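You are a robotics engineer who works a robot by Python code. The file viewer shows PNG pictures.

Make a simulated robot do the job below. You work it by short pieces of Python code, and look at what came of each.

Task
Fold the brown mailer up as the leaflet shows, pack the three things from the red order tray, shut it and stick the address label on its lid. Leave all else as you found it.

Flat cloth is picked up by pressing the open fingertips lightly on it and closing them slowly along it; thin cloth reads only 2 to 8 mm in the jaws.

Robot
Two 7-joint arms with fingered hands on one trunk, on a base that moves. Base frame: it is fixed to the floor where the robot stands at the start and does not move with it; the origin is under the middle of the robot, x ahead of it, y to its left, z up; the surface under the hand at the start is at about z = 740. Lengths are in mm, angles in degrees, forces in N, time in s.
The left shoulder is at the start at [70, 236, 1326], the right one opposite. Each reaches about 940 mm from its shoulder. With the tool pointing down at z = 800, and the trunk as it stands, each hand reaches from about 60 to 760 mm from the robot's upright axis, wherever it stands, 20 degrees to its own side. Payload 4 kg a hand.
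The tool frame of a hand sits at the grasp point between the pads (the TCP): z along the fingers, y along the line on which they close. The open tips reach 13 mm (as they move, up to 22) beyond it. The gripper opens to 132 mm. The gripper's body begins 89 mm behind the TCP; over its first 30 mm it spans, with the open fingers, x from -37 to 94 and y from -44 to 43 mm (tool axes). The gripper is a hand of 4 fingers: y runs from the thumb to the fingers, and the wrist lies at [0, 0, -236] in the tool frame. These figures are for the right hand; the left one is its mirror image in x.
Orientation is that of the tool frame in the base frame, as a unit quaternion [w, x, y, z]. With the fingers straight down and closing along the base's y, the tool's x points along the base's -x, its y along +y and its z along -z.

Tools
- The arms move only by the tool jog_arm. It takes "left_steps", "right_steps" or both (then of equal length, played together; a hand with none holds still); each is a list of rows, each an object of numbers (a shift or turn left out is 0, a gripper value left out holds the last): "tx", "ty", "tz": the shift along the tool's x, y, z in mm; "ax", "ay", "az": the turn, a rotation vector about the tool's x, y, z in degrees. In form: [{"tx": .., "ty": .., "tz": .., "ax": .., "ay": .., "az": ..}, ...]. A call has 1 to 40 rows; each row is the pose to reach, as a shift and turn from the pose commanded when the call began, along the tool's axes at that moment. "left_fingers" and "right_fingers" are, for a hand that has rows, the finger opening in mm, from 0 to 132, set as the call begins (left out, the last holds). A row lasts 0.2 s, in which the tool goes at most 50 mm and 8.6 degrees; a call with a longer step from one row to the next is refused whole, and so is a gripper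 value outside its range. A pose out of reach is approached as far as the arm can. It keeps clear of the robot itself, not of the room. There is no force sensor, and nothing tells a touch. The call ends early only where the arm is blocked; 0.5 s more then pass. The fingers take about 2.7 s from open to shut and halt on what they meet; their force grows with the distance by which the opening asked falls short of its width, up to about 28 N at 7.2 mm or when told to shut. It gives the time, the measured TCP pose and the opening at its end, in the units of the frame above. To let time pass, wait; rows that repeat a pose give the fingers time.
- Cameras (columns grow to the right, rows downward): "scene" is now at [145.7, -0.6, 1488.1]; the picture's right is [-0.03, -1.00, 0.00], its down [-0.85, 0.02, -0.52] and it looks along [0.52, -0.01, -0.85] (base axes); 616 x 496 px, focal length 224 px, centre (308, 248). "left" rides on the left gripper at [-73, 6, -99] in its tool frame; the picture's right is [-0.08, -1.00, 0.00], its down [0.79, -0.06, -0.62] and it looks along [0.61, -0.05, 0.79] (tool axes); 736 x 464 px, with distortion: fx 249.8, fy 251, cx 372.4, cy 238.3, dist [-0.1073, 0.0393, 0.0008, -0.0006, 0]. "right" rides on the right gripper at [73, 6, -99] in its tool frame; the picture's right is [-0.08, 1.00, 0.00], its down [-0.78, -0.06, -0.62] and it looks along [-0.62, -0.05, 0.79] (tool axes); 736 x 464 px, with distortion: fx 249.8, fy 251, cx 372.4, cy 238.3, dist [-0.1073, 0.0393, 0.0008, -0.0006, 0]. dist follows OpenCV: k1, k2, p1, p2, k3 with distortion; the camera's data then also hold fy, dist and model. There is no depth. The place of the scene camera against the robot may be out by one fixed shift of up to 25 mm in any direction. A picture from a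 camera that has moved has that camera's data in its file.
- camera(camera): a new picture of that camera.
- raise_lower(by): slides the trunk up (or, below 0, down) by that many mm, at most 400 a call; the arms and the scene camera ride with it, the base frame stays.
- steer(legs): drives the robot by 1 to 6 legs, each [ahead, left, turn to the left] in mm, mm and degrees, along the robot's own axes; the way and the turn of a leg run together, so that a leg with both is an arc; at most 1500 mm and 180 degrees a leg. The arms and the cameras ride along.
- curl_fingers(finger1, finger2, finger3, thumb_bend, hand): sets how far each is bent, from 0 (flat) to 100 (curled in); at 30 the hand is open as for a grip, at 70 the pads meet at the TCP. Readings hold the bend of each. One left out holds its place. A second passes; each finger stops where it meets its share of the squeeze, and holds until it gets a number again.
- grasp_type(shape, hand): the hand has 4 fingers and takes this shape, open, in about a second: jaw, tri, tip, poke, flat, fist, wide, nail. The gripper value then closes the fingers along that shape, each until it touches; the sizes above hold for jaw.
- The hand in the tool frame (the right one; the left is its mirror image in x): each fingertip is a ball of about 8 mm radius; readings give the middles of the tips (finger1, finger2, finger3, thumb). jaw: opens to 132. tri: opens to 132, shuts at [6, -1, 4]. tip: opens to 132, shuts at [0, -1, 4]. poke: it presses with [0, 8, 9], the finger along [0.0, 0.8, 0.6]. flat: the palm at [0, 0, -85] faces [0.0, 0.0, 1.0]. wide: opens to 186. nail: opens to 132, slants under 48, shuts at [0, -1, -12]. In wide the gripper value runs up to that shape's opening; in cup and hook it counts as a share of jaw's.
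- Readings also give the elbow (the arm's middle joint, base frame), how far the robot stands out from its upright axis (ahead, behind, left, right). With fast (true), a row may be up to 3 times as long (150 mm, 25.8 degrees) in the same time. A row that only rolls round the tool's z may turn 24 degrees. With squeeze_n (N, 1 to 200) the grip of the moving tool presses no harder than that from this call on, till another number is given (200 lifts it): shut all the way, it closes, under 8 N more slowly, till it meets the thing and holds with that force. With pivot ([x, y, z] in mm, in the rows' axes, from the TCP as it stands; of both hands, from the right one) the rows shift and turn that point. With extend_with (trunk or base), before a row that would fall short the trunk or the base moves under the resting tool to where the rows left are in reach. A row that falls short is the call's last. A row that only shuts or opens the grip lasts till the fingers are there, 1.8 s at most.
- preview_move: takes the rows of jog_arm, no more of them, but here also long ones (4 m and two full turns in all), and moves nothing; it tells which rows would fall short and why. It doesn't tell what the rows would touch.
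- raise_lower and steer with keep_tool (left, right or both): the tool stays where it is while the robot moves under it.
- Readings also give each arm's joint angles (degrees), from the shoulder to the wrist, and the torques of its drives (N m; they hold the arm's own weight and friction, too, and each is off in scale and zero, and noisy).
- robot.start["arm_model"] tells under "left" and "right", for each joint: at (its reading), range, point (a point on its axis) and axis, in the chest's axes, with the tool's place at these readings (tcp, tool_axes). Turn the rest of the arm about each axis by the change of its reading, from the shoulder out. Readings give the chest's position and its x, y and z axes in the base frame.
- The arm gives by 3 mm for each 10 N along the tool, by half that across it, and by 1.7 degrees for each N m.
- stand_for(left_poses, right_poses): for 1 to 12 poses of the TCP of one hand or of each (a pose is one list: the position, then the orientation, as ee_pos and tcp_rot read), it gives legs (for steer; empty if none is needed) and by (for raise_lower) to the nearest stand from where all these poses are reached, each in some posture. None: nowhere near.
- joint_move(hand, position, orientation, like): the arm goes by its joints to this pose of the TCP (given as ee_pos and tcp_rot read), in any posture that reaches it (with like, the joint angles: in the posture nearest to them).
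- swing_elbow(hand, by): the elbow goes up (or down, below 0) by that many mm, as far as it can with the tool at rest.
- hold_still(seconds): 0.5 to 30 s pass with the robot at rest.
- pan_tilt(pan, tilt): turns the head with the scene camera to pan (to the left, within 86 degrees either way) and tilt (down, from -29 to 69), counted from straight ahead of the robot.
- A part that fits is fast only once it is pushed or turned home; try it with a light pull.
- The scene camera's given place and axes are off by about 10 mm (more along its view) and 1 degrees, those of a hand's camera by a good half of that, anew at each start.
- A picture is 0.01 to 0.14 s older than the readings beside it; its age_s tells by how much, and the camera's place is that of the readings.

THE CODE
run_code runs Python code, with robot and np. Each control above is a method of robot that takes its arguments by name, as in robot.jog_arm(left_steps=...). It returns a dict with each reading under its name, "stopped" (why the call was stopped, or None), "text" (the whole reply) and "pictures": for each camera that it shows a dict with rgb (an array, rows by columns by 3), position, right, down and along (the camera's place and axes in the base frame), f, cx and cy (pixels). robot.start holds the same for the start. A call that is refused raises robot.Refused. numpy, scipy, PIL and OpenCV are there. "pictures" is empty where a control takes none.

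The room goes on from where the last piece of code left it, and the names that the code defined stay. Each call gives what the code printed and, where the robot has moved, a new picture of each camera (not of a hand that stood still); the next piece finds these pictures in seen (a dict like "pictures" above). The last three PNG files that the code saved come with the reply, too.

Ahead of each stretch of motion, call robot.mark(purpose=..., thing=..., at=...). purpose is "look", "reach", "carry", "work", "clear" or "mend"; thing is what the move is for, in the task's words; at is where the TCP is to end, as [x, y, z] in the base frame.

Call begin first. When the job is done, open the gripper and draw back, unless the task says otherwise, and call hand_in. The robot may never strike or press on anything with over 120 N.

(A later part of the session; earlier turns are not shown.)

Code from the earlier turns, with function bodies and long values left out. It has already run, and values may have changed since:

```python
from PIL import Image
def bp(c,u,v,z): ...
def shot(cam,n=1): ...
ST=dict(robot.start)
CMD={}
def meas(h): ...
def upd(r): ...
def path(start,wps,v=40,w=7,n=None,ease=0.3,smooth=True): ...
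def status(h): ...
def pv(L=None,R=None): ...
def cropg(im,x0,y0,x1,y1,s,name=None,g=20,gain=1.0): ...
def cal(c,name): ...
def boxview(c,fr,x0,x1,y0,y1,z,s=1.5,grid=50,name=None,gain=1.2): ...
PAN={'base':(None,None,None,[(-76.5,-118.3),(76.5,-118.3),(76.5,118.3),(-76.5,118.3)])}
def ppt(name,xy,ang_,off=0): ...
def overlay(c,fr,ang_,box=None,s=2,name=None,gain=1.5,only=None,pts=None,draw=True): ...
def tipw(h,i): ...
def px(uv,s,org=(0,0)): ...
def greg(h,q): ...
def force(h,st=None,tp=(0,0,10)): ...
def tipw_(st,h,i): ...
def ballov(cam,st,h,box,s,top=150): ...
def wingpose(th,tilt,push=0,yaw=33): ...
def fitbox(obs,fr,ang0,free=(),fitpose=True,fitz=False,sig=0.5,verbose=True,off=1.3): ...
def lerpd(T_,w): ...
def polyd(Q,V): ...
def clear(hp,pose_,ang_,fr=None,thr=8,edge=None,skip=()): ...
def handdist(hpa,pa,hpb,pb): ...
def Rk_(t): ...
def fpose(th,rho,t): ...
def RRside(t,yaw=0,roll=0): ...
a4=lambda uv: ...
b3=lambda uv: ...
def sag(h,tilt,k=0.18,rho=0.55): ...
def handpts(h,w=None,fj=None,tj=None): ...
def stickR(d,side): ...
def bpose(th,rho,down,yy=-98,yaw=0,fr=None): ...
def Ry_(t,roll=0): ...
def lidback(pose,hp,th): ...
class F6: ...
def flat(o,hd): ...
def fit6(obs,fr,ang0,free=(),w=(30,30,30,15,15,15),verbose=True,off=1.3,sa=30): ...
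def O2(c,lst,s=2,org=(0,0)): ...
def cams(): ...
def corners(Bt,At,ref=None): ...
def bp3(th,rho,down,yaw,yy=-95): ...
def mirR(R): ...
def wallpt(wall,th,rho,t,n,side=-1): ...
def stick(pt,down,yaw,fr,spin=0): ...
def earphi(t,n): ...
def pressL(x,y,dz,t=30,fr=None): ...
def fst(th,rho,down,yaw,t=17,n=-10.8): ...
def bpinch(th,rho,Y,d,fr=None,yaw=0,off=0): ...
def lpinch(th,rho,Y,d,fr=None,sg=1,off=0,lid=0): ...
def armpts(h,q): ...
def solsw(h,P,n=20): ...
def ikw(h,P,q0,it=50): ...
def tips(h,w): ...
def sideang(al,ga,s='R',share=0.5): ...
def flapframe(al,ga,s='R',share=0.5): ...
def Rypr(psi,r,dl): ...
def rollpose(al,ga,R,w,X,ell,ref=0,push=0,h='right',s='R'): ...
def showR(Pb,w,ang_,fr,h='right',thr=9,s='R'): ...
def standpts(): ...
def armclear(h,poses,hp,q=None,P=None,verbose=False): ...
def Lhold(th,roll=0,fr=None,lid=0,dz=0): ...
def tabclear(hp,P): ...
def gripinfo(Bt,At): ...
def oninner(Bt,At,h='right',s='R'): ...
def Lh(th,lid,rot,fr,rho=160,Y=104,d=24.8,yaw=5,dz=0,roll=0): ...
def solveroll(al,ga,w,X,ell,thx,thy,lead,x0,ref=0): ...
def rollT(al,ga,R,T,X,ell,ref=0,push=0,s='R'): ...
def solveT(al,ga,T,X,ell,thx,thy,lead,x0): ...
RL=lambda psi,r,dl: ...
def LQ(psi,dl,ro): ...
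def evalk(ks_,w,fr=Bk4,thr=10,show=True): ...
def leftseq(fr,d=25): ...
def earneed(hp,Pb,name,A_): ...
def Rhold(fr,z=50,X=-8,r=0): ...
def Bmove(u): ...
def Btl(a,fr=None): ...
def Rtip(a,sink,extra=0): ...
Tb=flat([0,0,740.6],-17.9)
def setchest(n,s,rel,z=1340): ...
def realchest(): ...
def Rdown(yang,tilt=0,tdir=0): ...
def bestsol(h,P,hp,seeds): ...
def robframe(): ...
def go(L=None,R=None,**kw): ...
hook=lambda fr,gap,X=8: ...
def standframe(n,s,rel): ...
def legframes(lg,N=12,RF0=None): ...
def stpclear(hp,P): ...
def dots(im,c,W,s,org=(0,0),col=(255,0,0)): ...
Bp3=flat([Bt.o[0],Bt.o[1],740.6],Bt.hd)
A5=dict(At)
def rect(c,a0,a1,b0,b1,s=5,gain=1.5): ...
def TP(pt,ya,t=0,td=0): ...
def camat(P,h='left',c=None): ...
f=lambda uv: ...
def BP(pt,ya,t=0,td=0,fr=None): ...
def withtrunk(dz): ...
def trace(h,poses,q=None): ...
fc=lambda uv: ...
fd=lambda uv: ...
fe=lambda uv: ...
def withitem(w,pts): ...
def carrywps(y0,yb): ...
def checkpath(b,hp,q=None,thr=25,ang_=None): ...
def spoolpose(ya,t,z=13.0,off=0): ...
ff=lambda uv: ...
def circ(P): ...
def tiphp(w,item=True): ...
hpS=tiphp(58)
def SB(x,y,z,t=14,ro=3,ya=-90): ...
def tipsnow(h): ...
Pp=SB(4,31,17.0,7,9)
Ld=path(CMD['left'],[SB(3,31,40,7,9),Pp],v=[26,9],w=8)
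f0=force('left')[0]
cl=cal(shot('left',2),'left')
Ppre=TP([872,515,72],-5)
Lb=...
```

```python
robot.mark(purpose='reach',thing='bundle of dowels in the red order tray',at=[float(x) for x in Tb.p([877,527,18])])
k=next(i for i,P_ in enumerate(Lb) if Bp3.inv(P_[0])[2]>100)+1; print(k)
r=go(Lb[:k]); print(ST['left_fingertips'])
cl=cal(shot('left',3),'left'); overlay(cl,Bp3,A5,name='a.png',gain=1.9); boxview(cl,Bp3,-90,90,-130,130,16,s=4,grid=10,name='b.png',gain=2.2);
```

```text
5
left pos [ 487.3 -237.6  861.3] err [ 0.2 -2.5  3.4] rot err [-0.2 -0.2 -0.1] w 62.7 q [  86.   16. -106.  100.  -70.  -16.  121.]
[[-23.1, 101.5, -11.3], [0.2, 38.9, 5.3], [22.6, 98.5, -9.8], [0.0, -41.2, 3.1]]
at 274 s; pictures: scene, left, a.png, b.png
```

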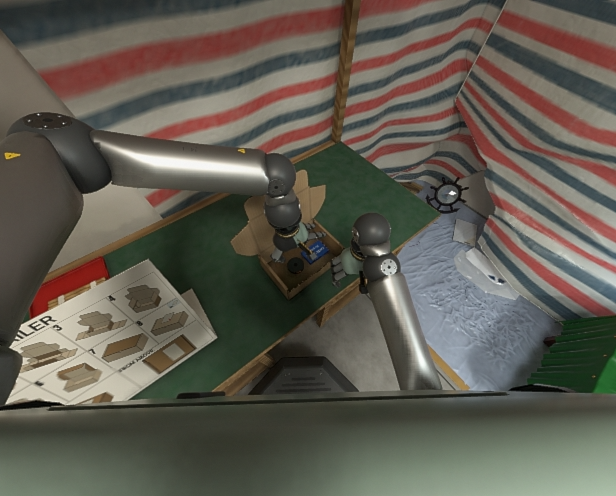

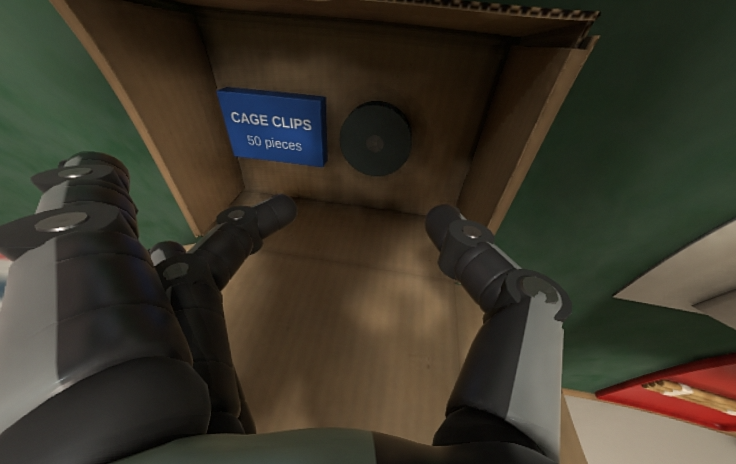

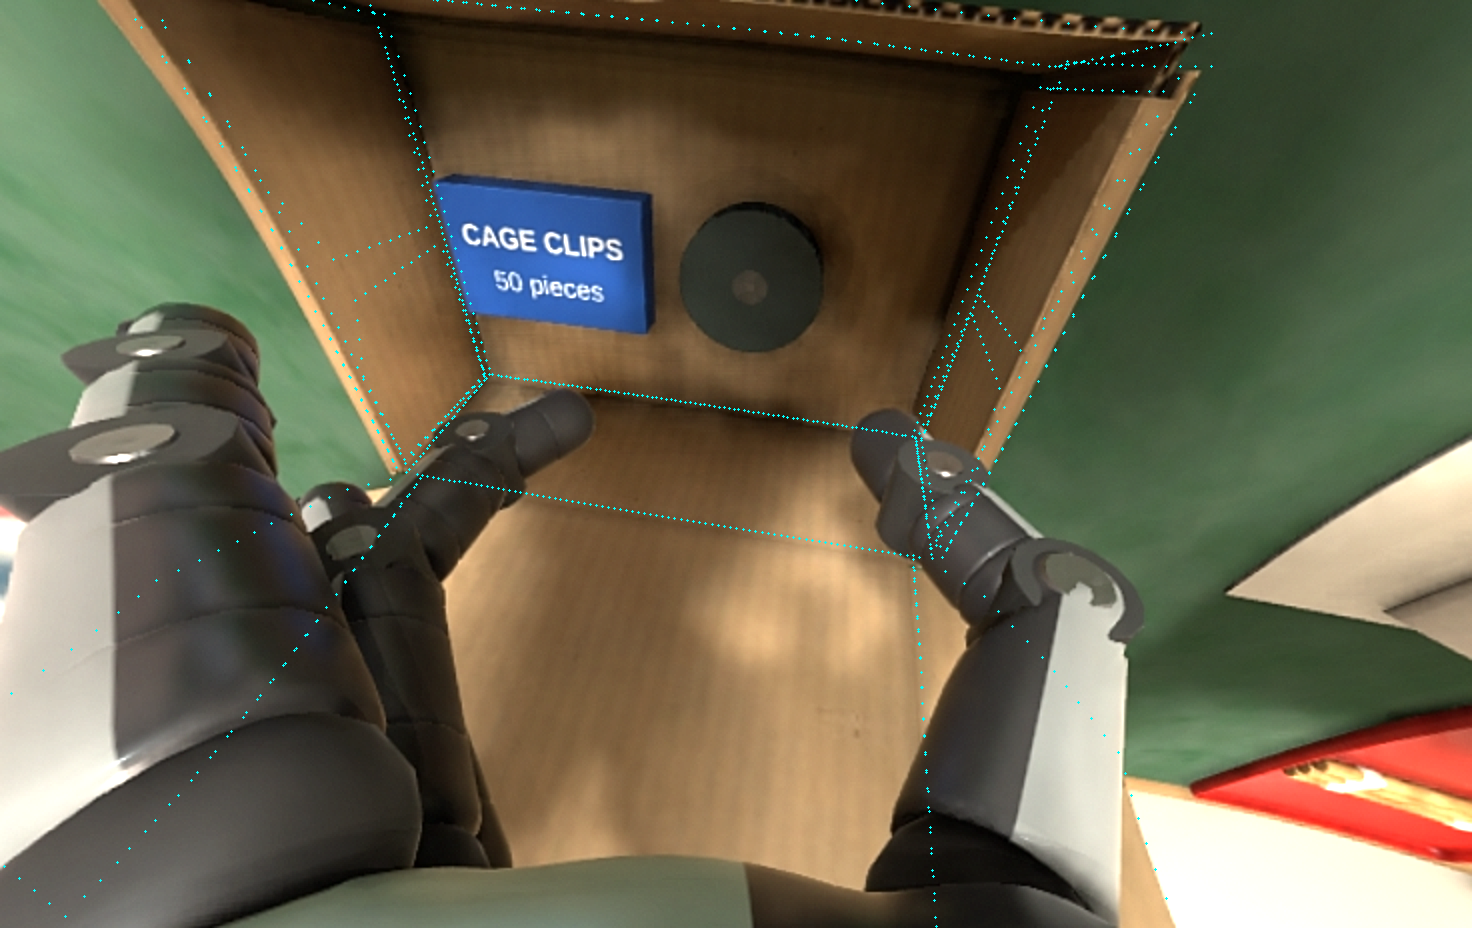

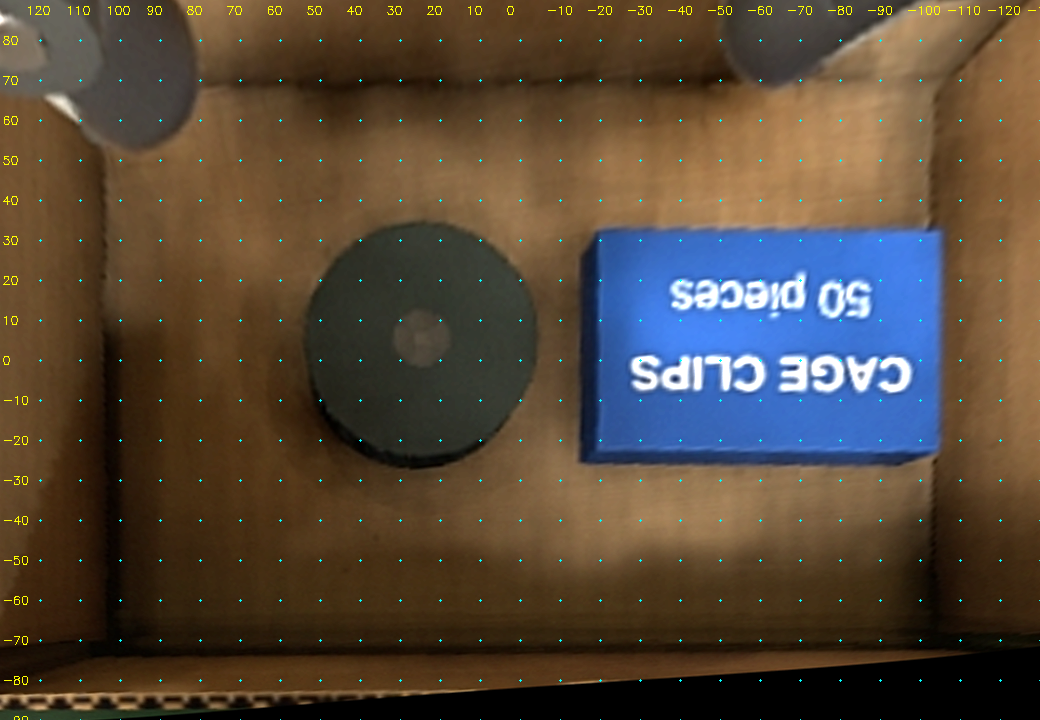

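```python
import inspect, time
print(len(Lb)); print(Tb.inv(CMD['left'][0]), Tb.inv(meas('left')[0]))
for p,R in Lb[4:]: print(Tb.inv(p).round(0), end=' ')
print(pv(Lb[5:],None))
```

```text
28
[535.8 -74.  117.3] [536.7 -76.3 120.7]
[536. -74. 117.] [531. -52. 141.] [525. -16. 163.] [525.  14. 185.] [538.  47. 207.] [562.  80. 228.] [592.  99. 241.] [630. 110. 248.] [673. 122. 254.] [714. 134. 257.] [747. 146. 257.] [770. 173. 247.] [786. 212. 231.] [798. 254. 212.] [809. 292. 194.] [820. 323. 179.] [831. 352. 164.] [840. 380. 150.] [848. 407. 136.] [855. 432. 122.] [861. 455. 108.] [866. 477.  96.] [869. 497.  83.] [872. 515.  72.] every row is in reach
at 274 s; pictures: scene
```

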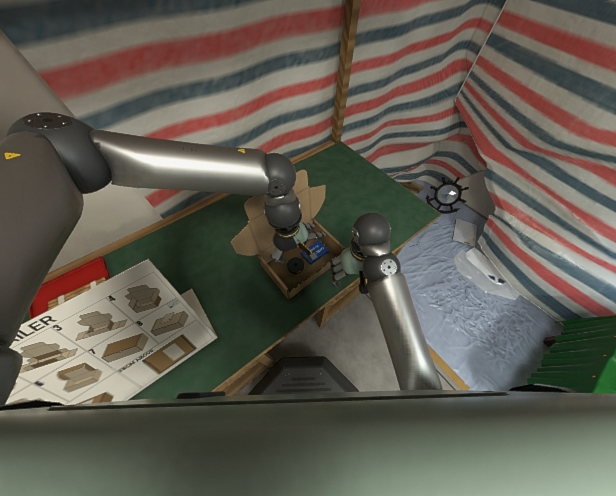

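```python
robot.mark(purpose='reach',thing='dowel bundle in the red order tray',at=[float(x) for x in TP([877.5,527.5,18],-4.7)[0]])
r=go(Lb[5:],None,lf=56)
r=upd(robot.grasp_type(shape='jaw',hand='left'))
status('left'); print(np.array(ST['left_fingertips']))
cl=cal(shot('left',3),'left')
im=cropg(cl['rgb'],0,0,736,464,2,gain=1.3).copy()
a=np.radians(-4.7); ey=np.array([np.cos(a),np.sin(a),0]); ex=np.array([-np.sin(a),np.cos(a),0]); c0=np.array([877.5,527.5,17])
W=[c0+ex*u+ey*v for u in np.linspace(-81.5,81.5,30) for v in (-18,18)]+[c0]
dots(im,cl,Tb.p(np.array(W)),2); Image.fromarray(im).save('a.png')
```

```text
left pos [989.4 220.8 815.6] err [ 1.3 -1.3  3. ] rot err [-0.4 -0.3 -0.2] w 56.1 q [  80.   74. -111.   57.  -61.   14.  108.]
left pos [989.5 220.9 815.6] err [ 1.4 -1.2  3. ] rot err [-0.2 -0.3 -0.2] w 131.2 q [  80.   74. -111.   57.  -61.   14.  108.]
[[-23.   74.5   4. ]
 [ -0.1  73.2   5.4]
 [ 22.5  76.1   4.7]
 [ -0.2 -71.4   5. ]]
at 281 s; pictures: scene, left, a.png
```

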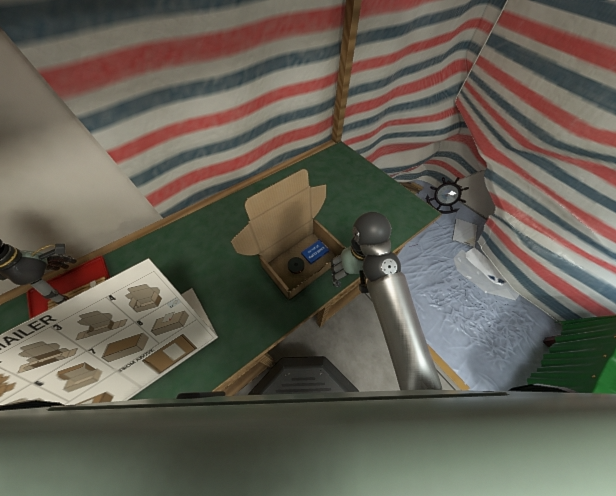

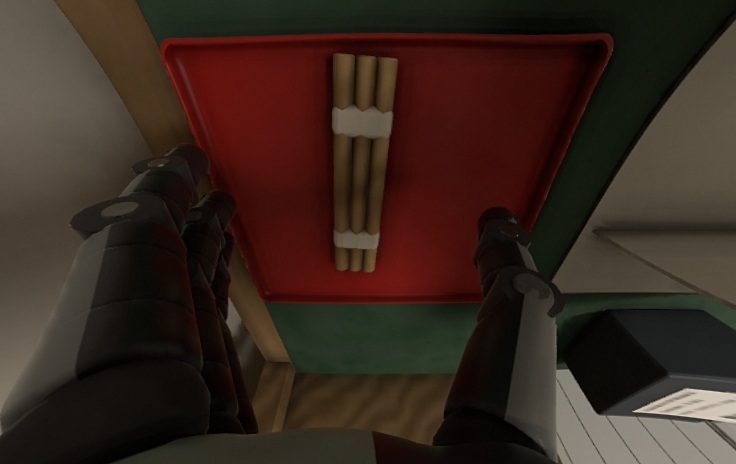

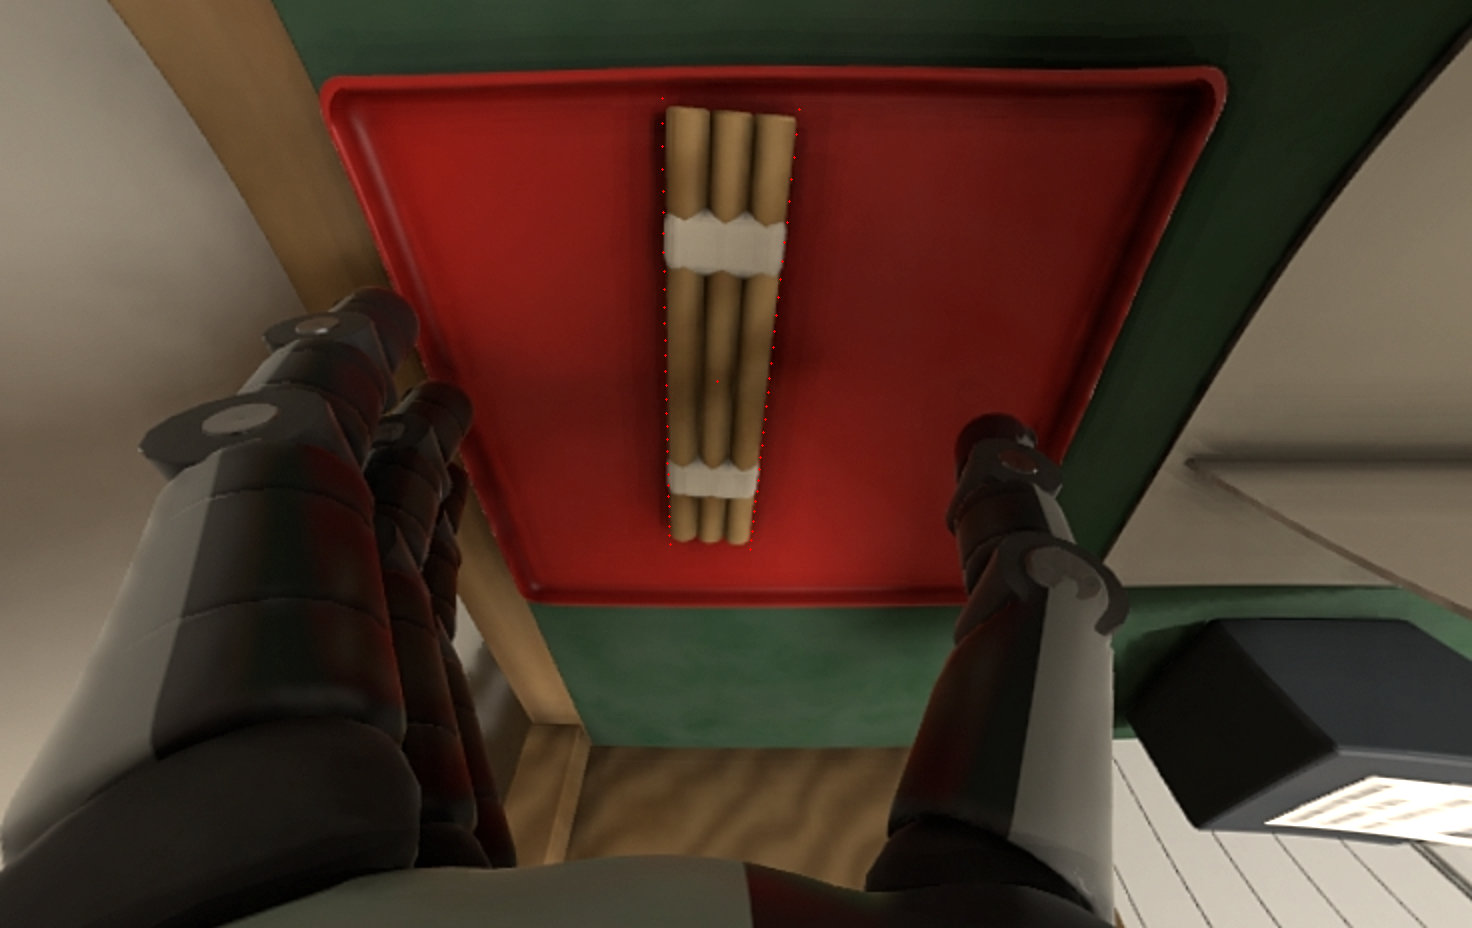

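```python
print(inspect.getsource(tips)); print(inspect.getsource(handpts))
for w in (132,100,80,60,50,46,40,36,20,0): print(w,np.round(tips('left',w),1).tolist())
import linecache
ks=sorted([k for k in linecache.cache if k.startswith('code') or 'code' in k],key=lambda k:(len(k),k))
print(ks[-20:])
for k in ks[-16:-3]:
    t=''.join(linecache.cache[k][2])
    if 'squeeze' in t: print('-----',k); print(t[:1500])
```

```text
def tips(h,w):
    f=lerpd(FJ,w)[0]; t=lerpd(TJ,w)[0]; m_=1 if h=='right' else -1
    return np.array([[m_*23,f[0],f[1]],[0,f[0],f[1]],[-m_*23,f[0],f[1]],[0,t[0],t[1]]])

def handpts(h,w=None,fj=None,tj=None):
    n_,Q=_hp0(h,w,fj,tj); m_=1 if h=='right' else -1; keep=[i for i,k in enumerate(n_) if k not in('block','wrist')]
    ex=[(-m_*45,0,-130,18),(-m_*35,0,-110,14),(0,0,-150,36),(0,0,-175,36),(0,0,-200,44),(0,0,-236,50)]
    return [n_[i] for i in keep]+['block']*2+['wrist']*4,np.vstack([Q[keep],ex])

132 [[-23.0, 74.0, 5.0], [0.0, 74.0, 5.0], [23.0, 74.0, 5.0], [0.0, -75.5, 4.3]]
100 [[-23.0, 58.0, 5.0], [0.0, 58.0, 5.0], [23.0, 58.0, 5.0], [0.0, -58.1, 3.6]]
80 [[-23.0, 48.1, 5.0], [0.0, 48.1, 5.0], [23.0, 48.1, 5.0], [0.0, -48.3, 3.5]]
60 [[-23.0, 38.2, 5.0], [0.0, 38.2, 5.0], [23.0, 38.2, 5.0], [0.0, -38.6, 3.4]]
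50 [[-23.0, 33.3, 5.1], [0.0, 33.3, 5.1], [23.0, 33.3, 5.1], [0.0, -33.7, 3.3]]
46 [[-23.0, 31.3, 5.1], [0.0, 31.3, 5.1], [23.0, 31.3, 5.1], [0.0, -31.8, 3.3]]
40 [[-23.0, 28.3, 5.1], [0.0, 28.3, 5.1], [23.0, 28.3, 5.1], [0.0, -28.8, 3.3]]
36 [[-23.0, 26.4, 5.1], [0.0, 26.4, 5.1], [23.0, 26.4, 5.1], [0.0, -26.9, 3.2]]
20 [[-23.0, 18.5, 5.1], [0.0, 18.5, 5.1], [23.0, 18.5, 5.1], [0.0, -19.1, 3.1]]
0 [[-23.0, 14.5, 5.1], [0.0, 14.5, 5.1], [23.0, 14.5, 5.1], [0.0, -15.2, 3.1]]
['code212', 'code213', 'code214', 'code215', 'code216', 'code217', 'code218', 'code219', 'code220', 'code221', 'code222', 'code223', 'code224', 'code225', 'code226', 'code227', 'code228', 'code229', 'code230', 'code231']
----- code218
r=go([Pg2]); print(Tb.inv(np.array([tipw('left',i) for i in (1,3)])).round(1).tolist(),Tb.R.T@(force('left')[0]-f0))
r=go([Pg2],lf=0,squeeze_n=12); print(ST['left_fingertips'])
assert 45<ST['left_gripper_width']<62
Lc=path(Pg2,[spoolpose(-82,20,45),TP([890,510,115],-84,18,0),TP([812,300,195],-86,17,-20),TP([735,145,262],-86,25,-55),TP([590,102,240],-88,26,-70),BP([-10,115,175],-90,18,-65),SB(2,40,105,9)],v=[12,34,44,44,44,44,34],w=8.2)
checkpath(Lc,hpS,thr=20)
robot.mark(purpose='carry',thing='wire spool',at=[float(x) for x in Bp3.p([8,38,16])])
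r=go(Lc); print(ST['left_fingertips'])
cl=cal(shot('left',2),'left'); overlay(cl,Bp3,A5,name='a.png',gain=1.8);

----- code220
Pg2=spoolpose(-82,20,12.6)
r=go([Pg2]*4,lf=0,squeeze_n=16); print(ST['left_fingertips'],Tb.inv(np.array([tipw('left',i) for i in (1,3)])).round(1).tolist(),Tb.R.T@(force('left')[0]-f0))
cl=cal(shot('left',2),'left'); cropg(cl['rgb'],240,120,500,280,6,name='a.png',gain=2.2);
at 281 s; pictures: none, as the robot has not moved
```

```python
f0=force('left')[0]
err=Tb.R.T@(meas('left')[0]-CMD['left'][0]); print(err)
Pd=TP([877.5-err[0],527.5-err[1],15.8],-4.7)
Ld=path(CMD['left'],[Pd],n=10,ease=0.5)
r=go(Ld,None,lf=48)
print(Tb.inv(np.array([tipw('left',i) for i in range(4)])).round(1).tolist(),Tb.R.T@(force('left')[0]-f0))
cl=cal(shot('left',2),'left'); cropg(cl['rgb'],200,60,540,330,4,name='a.png',gain=1.8);
```

```text
[ 1.7 -0.7  3. ]
left pos [997.9 231.9 758. ] err [ 2.2 -1.5  1.6] rot err [-0.2 -0.3 -0.1] w 44.5 q [  69.   67. -111.   46.  -53.   20.  108.]
[[905.1, 502.2, 12.9], [907.8, 524.9, 12.3], [909.2, 547.6, 12.3], [847.7, 529.9, 14.8]] [ 0.6 -0.2  2.6]
at 283 s; pictures: scene, left, a.png
```

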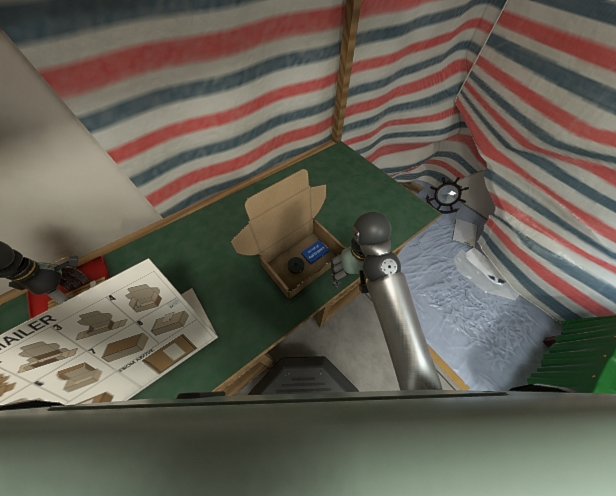

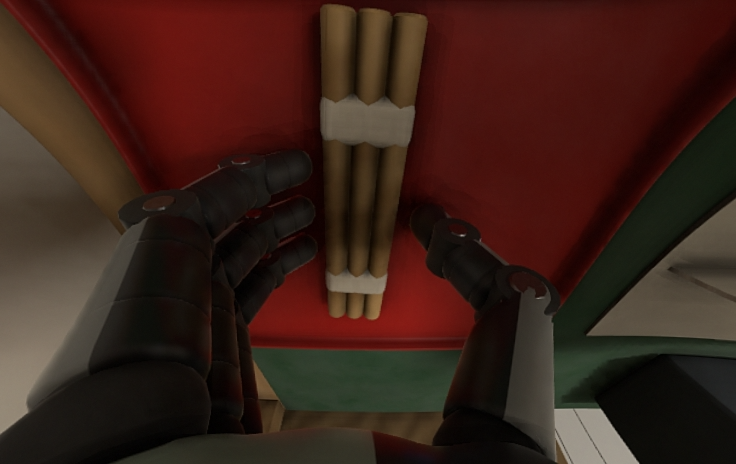

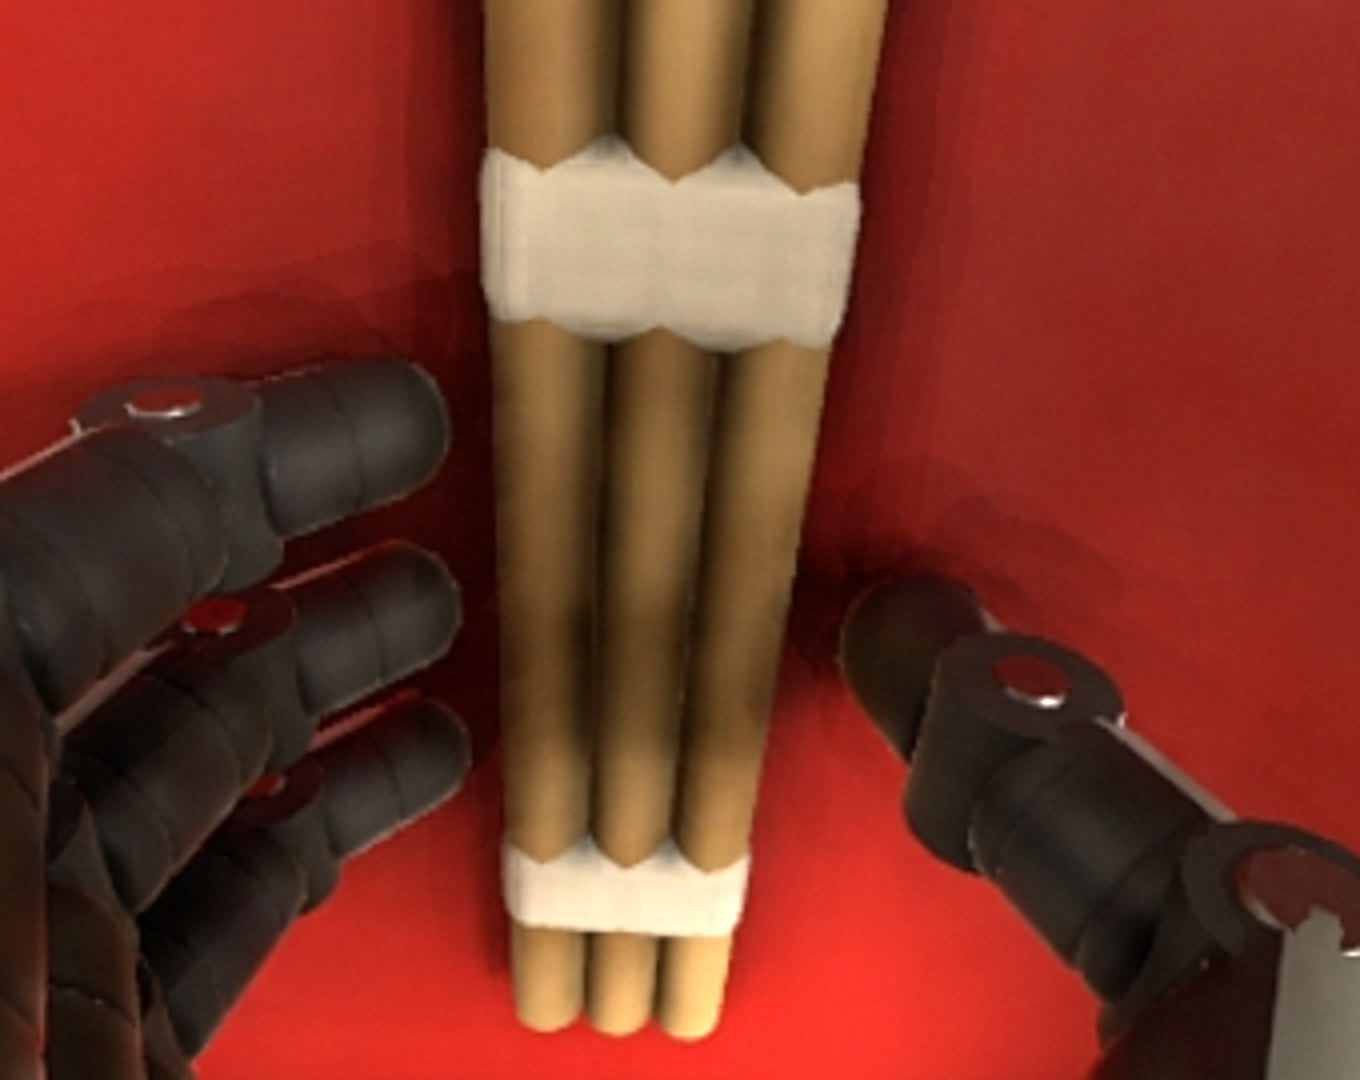

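```python
Pd2=(Pd[0]+[0,0,0.6],Pd[1])
r=go([Pd2]*3,None,lf=0,squeeze_n=12)
print(ST['left_fingertips'],Tb.inv(np.array([tipw('left',i) for i in range(4)])).round(1).tolist(),Tb.R.T@(force('left')[0]-f0))
cl=cal(shot('left',2),'left'); cropg(cl['rgb'],200,60,540,330,3,name='a.png',gain=1.8)
dpts=np.array([(x,y,6.5,6.5) for x in np.linspace(-76,76,11) for y in (-12,0,12)])
hpD=withitem(36,dpts)
Lc=path(Pd2,[TP([877,527,50],-4.7),TP([875,505,110],-18,3,0)]+carrywps(-4.7,-180)+[BP([0,25,118],-180,6,-85)],v=[14,30,44,44,44,44,34],w=8.2)
checkpath(Lc,hpD,thr=25); print(pv(Lc))
```

```text
left pos [997.6 232.3 758.4] err [ 1.9 -1.1  1.4] rot err [-0.3 -0.   0. ] w 34.2 q [  69.   67. -111.   46.  -53.   20.  108.]
[[-22.4, 22.9, 4.9], [0.0, 22.0, 4.8], [22.8, 23.4, 4.6], [-0.5, -27.6, 3.4]] [[898.9, 503.5, 13.0], [899.8, 525.9, 13.0], [903.1, 548.5, 13.2], [850.4, 529.4, 14.3]] [ 0.2 -0.4  1.3]
30 min margin 7 max err 0 end [89, 14, -110, 95, -65, -6, 28] leaflet 51 (51, 'cam', 13)
   [ 48. 192. 228.] tuck:item 23+
   [ 24. 174. 214.] lid:item 16+, tuck:item 18+, wingL:item 15+
   [ -0.  25. 118.] lid:th.2 25+, spineL:item 21-, innerL:item 21-
every row is in reach
at 284 s; pictures: scene, left, a.png
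```

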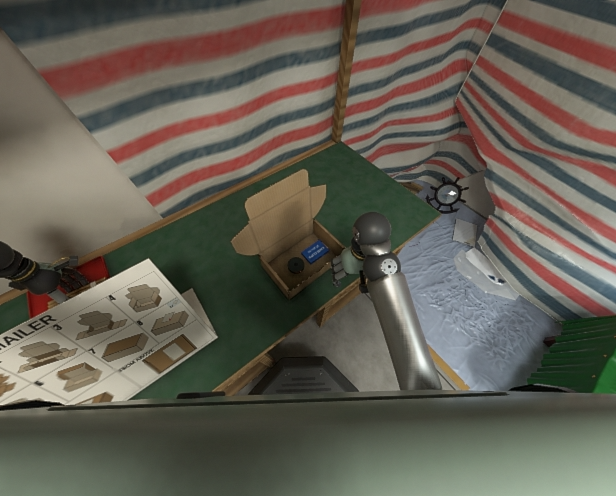

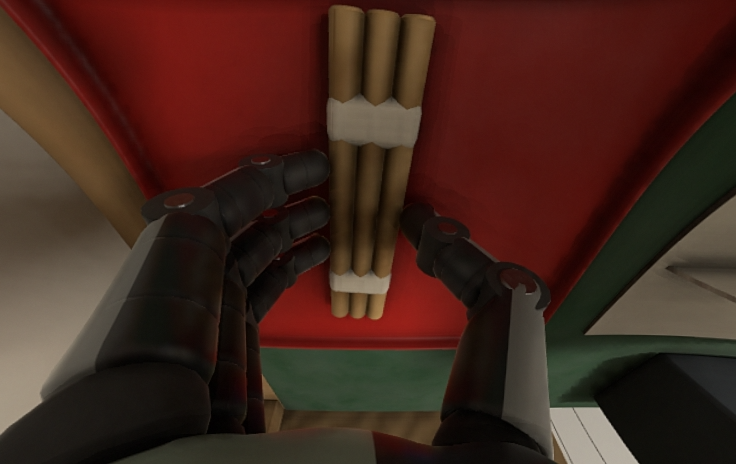

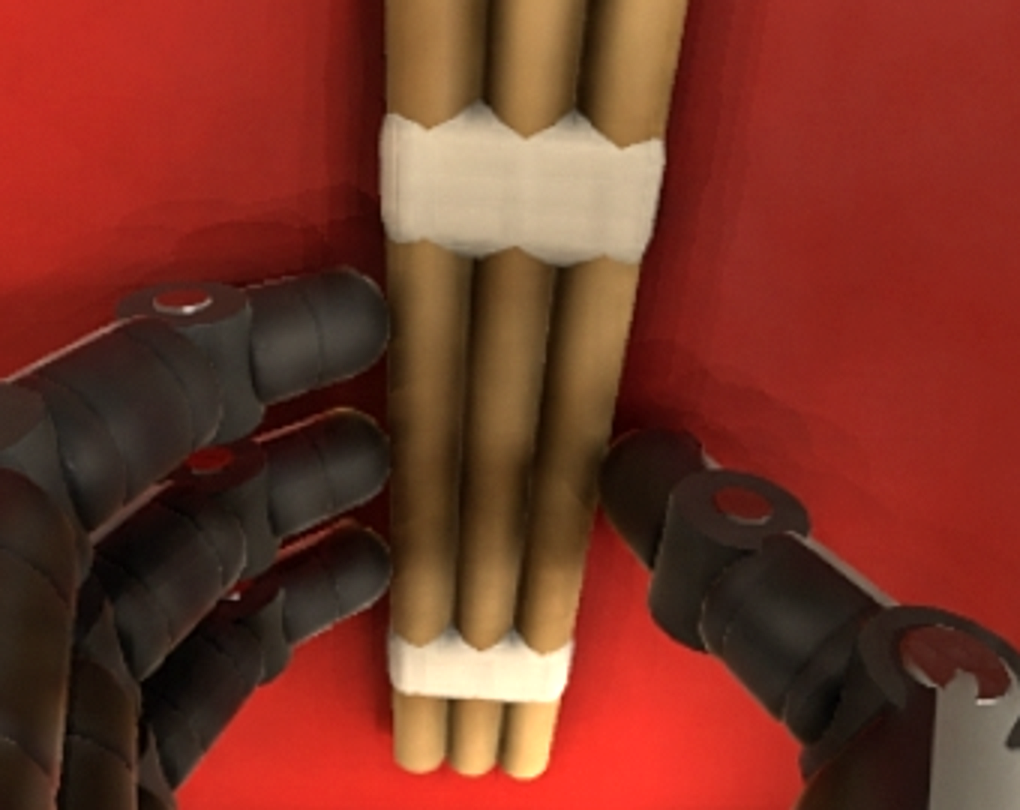

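```python
y0=-4.7; f=lambda u:y0+(-180-y0)*u
wp=[TP([877,527,50],-4.7),TP([875,505,110],-18,3,0),TP([812,300,195],f(0.30),13,-20),TP([728,140,258],f(0.54),24,-55),TP([575,92,245],f(0.72),24,-75),BP([-16,108,180],f(0.88),16,-85),BP([-4,15,122],-180,5,-85)]
Lc=path(Pd2,wp,v=[14,30,44,44,44,44,34],w=8.2)
checkpath(Lc,hpD,thr=25); print(pv(Lc))
```

```text
30 min margin 4 max err 0 end [90, 12, -111, 93, -65, -3, 28] leaflet 52 (52, 'cam', 13)
every row is in reach
at 284 s; pictures: scene
```

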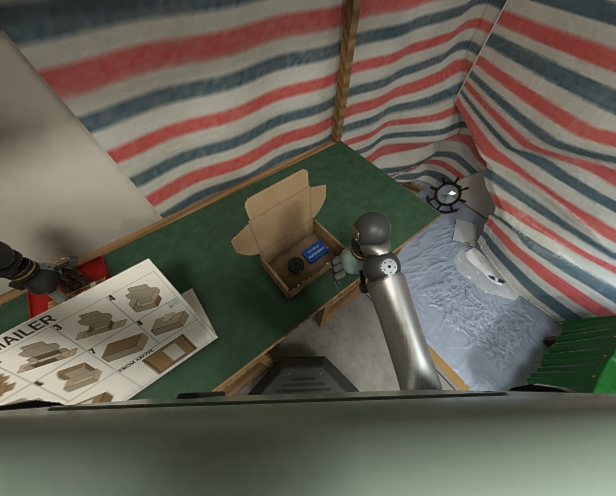

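```python
robot.mark(purpose='carry',thing='dowel bundle',at=[float(x) for x in Bp3.p([3,-5,29])])
r=go(Lc[:4]); print(ST['left_fingertips'])
assert 31<ST['left_gripper_width']<38
r=go(Lc[4:]); print(ST['left_fingertips'])
cl=cal(shot('left',3),'left'); overlay(cl,Bp3,A5,name='a.png',gain=1.8);
```

```text
left pos [997.7 230.3 797.4] err [ 1.5 -0.6 -0.7] rot err [-0.1  0.1 -0.1] w 33.4 q [  75.   72. -110.   52.  -59.   16.  105.]
[[-22.4, 22.9, 4.9], [0.0, 22.0, 4.8], [22.3, 22.5, 4.9], [0.9, -26.7, 3.6]]
left pos [ 479.6 -254.   864.7] err [ 1.2 -1.4  2.1] rot err [-0.   0.1 -0.1] w 33.4 q [  90.   12. -110.   94.  -66.   -4.   29.]
[[-22.3, 22.4, 4.4], [0.0, 22.0, 4.8], [22.3, 22.5, 4.9], [0.9, -26.7, 3.6]]
at 292 s; pictures: scene, left, a.png
```

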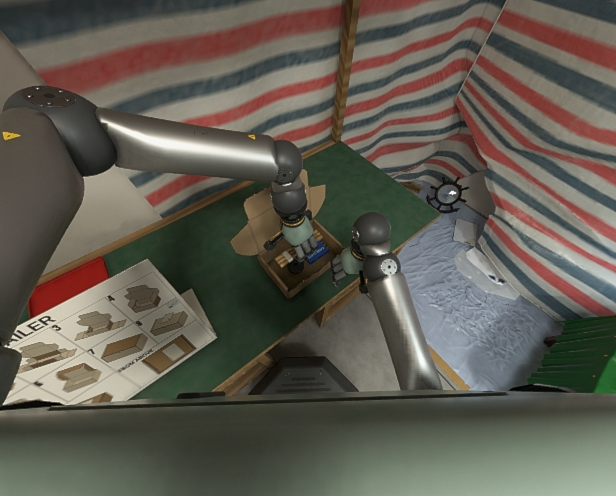

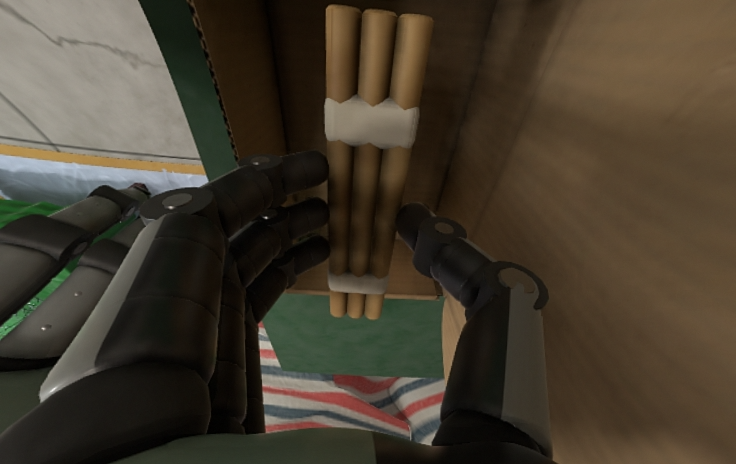

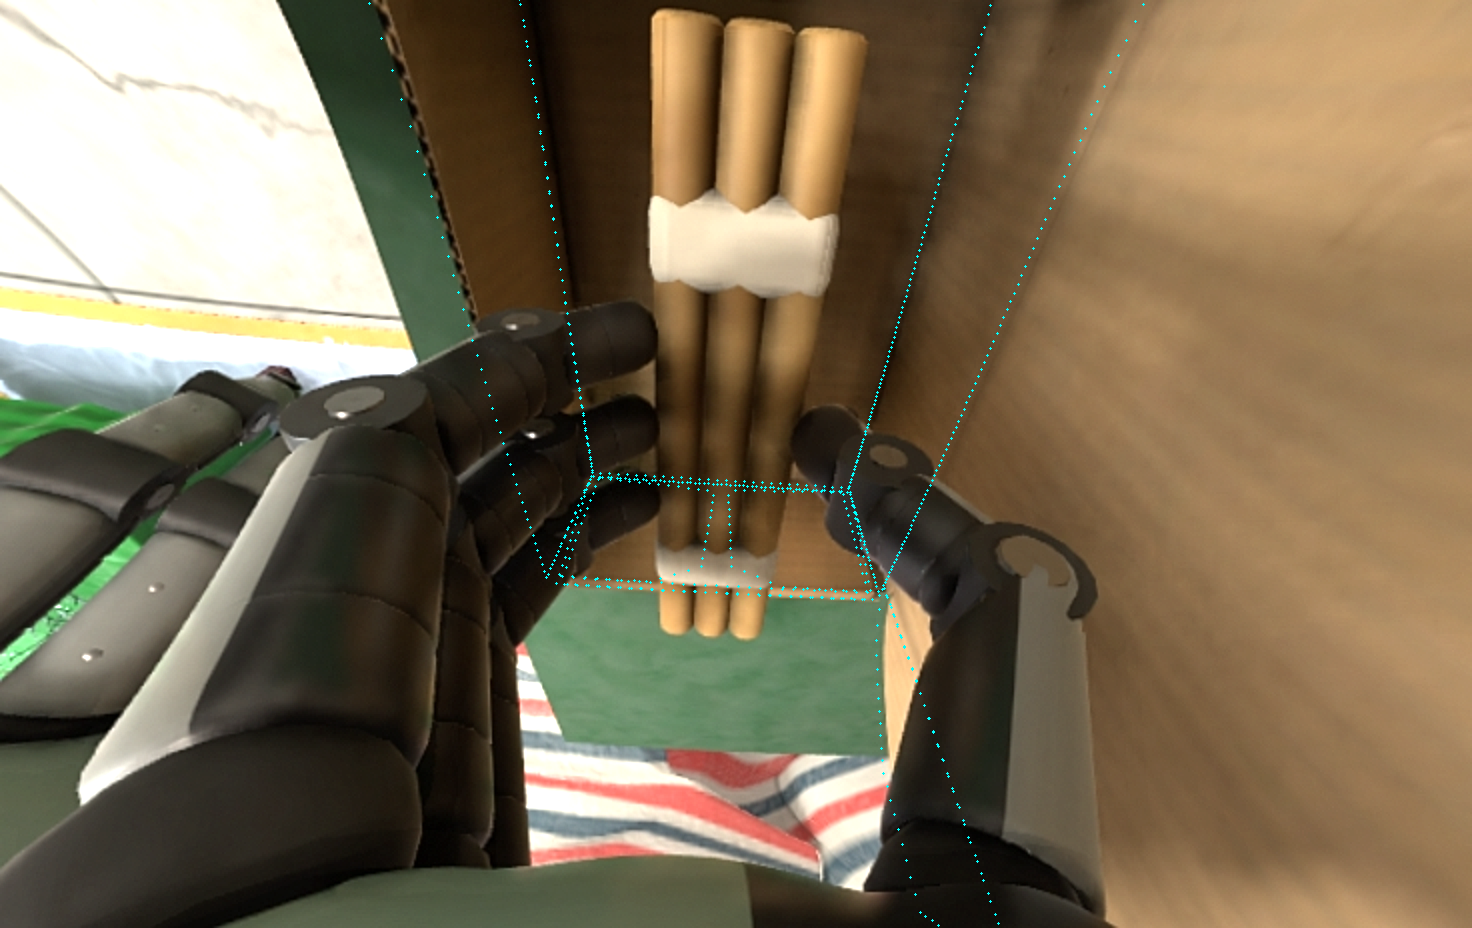

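```python
hp46=handpts('left',46); hp34=handpts('left',34)
for c,t in ((10,7),(8,7),(10,9)):
    P1=BP([c,-14,31],-180,t,0)
    print(c,t,clear(hp34,P1,A5,Bp3,thr=20,skip=('base',)),'||',clear(hp46,BP([c,-2,33],-180,t,0),A5,Bp3,thr=20,skip=('base',)))
print(Bp3.R.T@(meas('left')[0]-CMD['left'][0]))
P1=BP([8,-13,30.5],-180,7,0)
Ld=path(CMD['left'],[BP([4,-4,80],-180,5,-10),BP([8,-13,40],-180,7,0)],v=[26,18],w=6)
checkpath(Ld,hpD,thr=14); print(pv(Ld+[P1]))
cs=cal(shot('scene',3),'scene'); overlay(cs,Bp3,A5,box=(220,160,380,320),s=6,name='a.png',gain=1.6);
```

```text
10 7 back:th.2 12+, lid:th.2 12+, table:f1.0tip 15 || back:th.2 11+, lid:th.2 10+, table:f1.0tip 16
8 7 back:th.2 14+, lid:th.2 14+, table:f1.0tip 15 || back:th.2 13+, lid:th.2 12+, table:f1.0tip 16
10 9 back:th.2 14+, lid:th.2 14+, table:f1.0tip 14 || back:th.2 13+, lid:th.2 12+, table:f1.0tip 15
[ 1.5 -1.   2.1]
5 min margin 15 max err 0 end [79, 0, -111, 71, -69, -11, 20] leaflet 244 (178, 'upper', 4)
every row is in reach
at 292 s; pictures: scene, a.png
```

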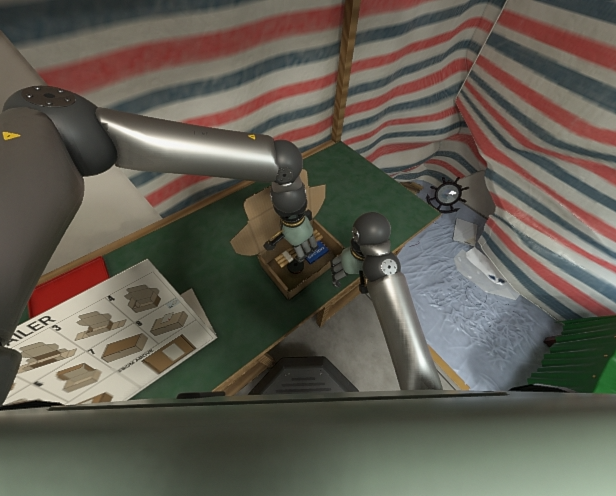

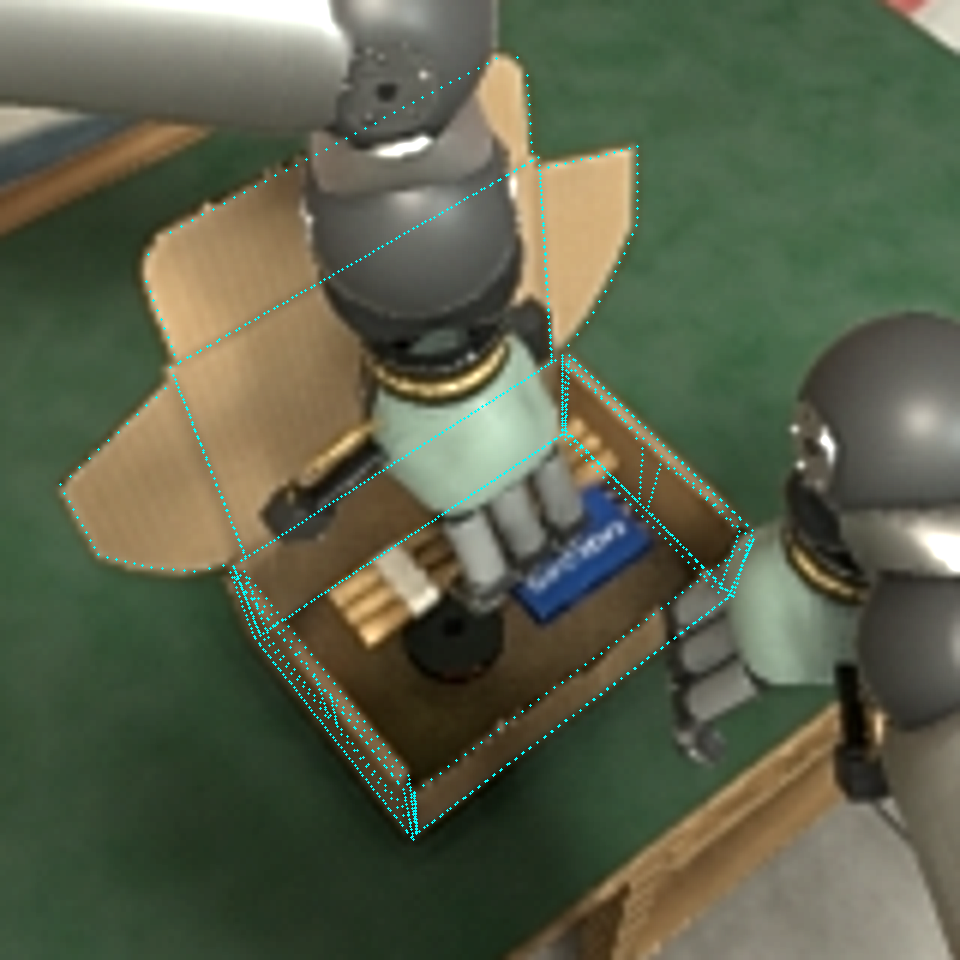

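```python
def panelcloud(fr,ang_,ks=('lid','tuck','wingL','wingR'),step=10):
    out=[]
    for k in ks:
        V=fr.p(ppt(k,PAN[k][3],ang_)); c=V.mean(0)
        for a,b in zip(V,np.roll(V,-1,0)):
            E=a+(b-a)*np.linspace(0,1,max(2,int(np.linalg.norm(b-a)/step)))[:,None]
            for u in (0,0.33,0.66): out.append(E+(c-E)*u)
    return np.vstack(out)
print(armclear('left',Ld+[P1],hp34,P=panelcloud(Bp3,A5))[0])
f0=force('left')[0]
Ld=path(CMD['left'],[BP([4,-4,80],-180,5,-10),BP([8,-13,36],-180,7,0)],v=[26,16],w=6,ease=0.5)
r=go(Ld); print(Bp3.inv(np.array([tipw('left',i) for i in range(4)])).round(1).tolist(),Bp3.R.T@(force('left')[0]-f0))
cl=cal(shot('left',3),'left'); overlay(cl,Bp3,A5,name='a.png',gain=2.5);
```

```text
(15, 'th.2', 5)
left pos [ 484.1 -282.9  778. ] err [ 1.9 -0.1  1.4] rot err [-0.1 -0.1 -0.2] w 33.4 q [  83.   -1. -118.   74.  -64.   -6.   25.]
[[-11.7, 9.8, 30.2], [-11.4, -12.5, 29.9], [-11.9, -34.8, 29.8], [36.8, -13.5, 37.1]] [ 0.7 -0.5 -0.7]
at 294 s; pictures: scene, left, a.png
```

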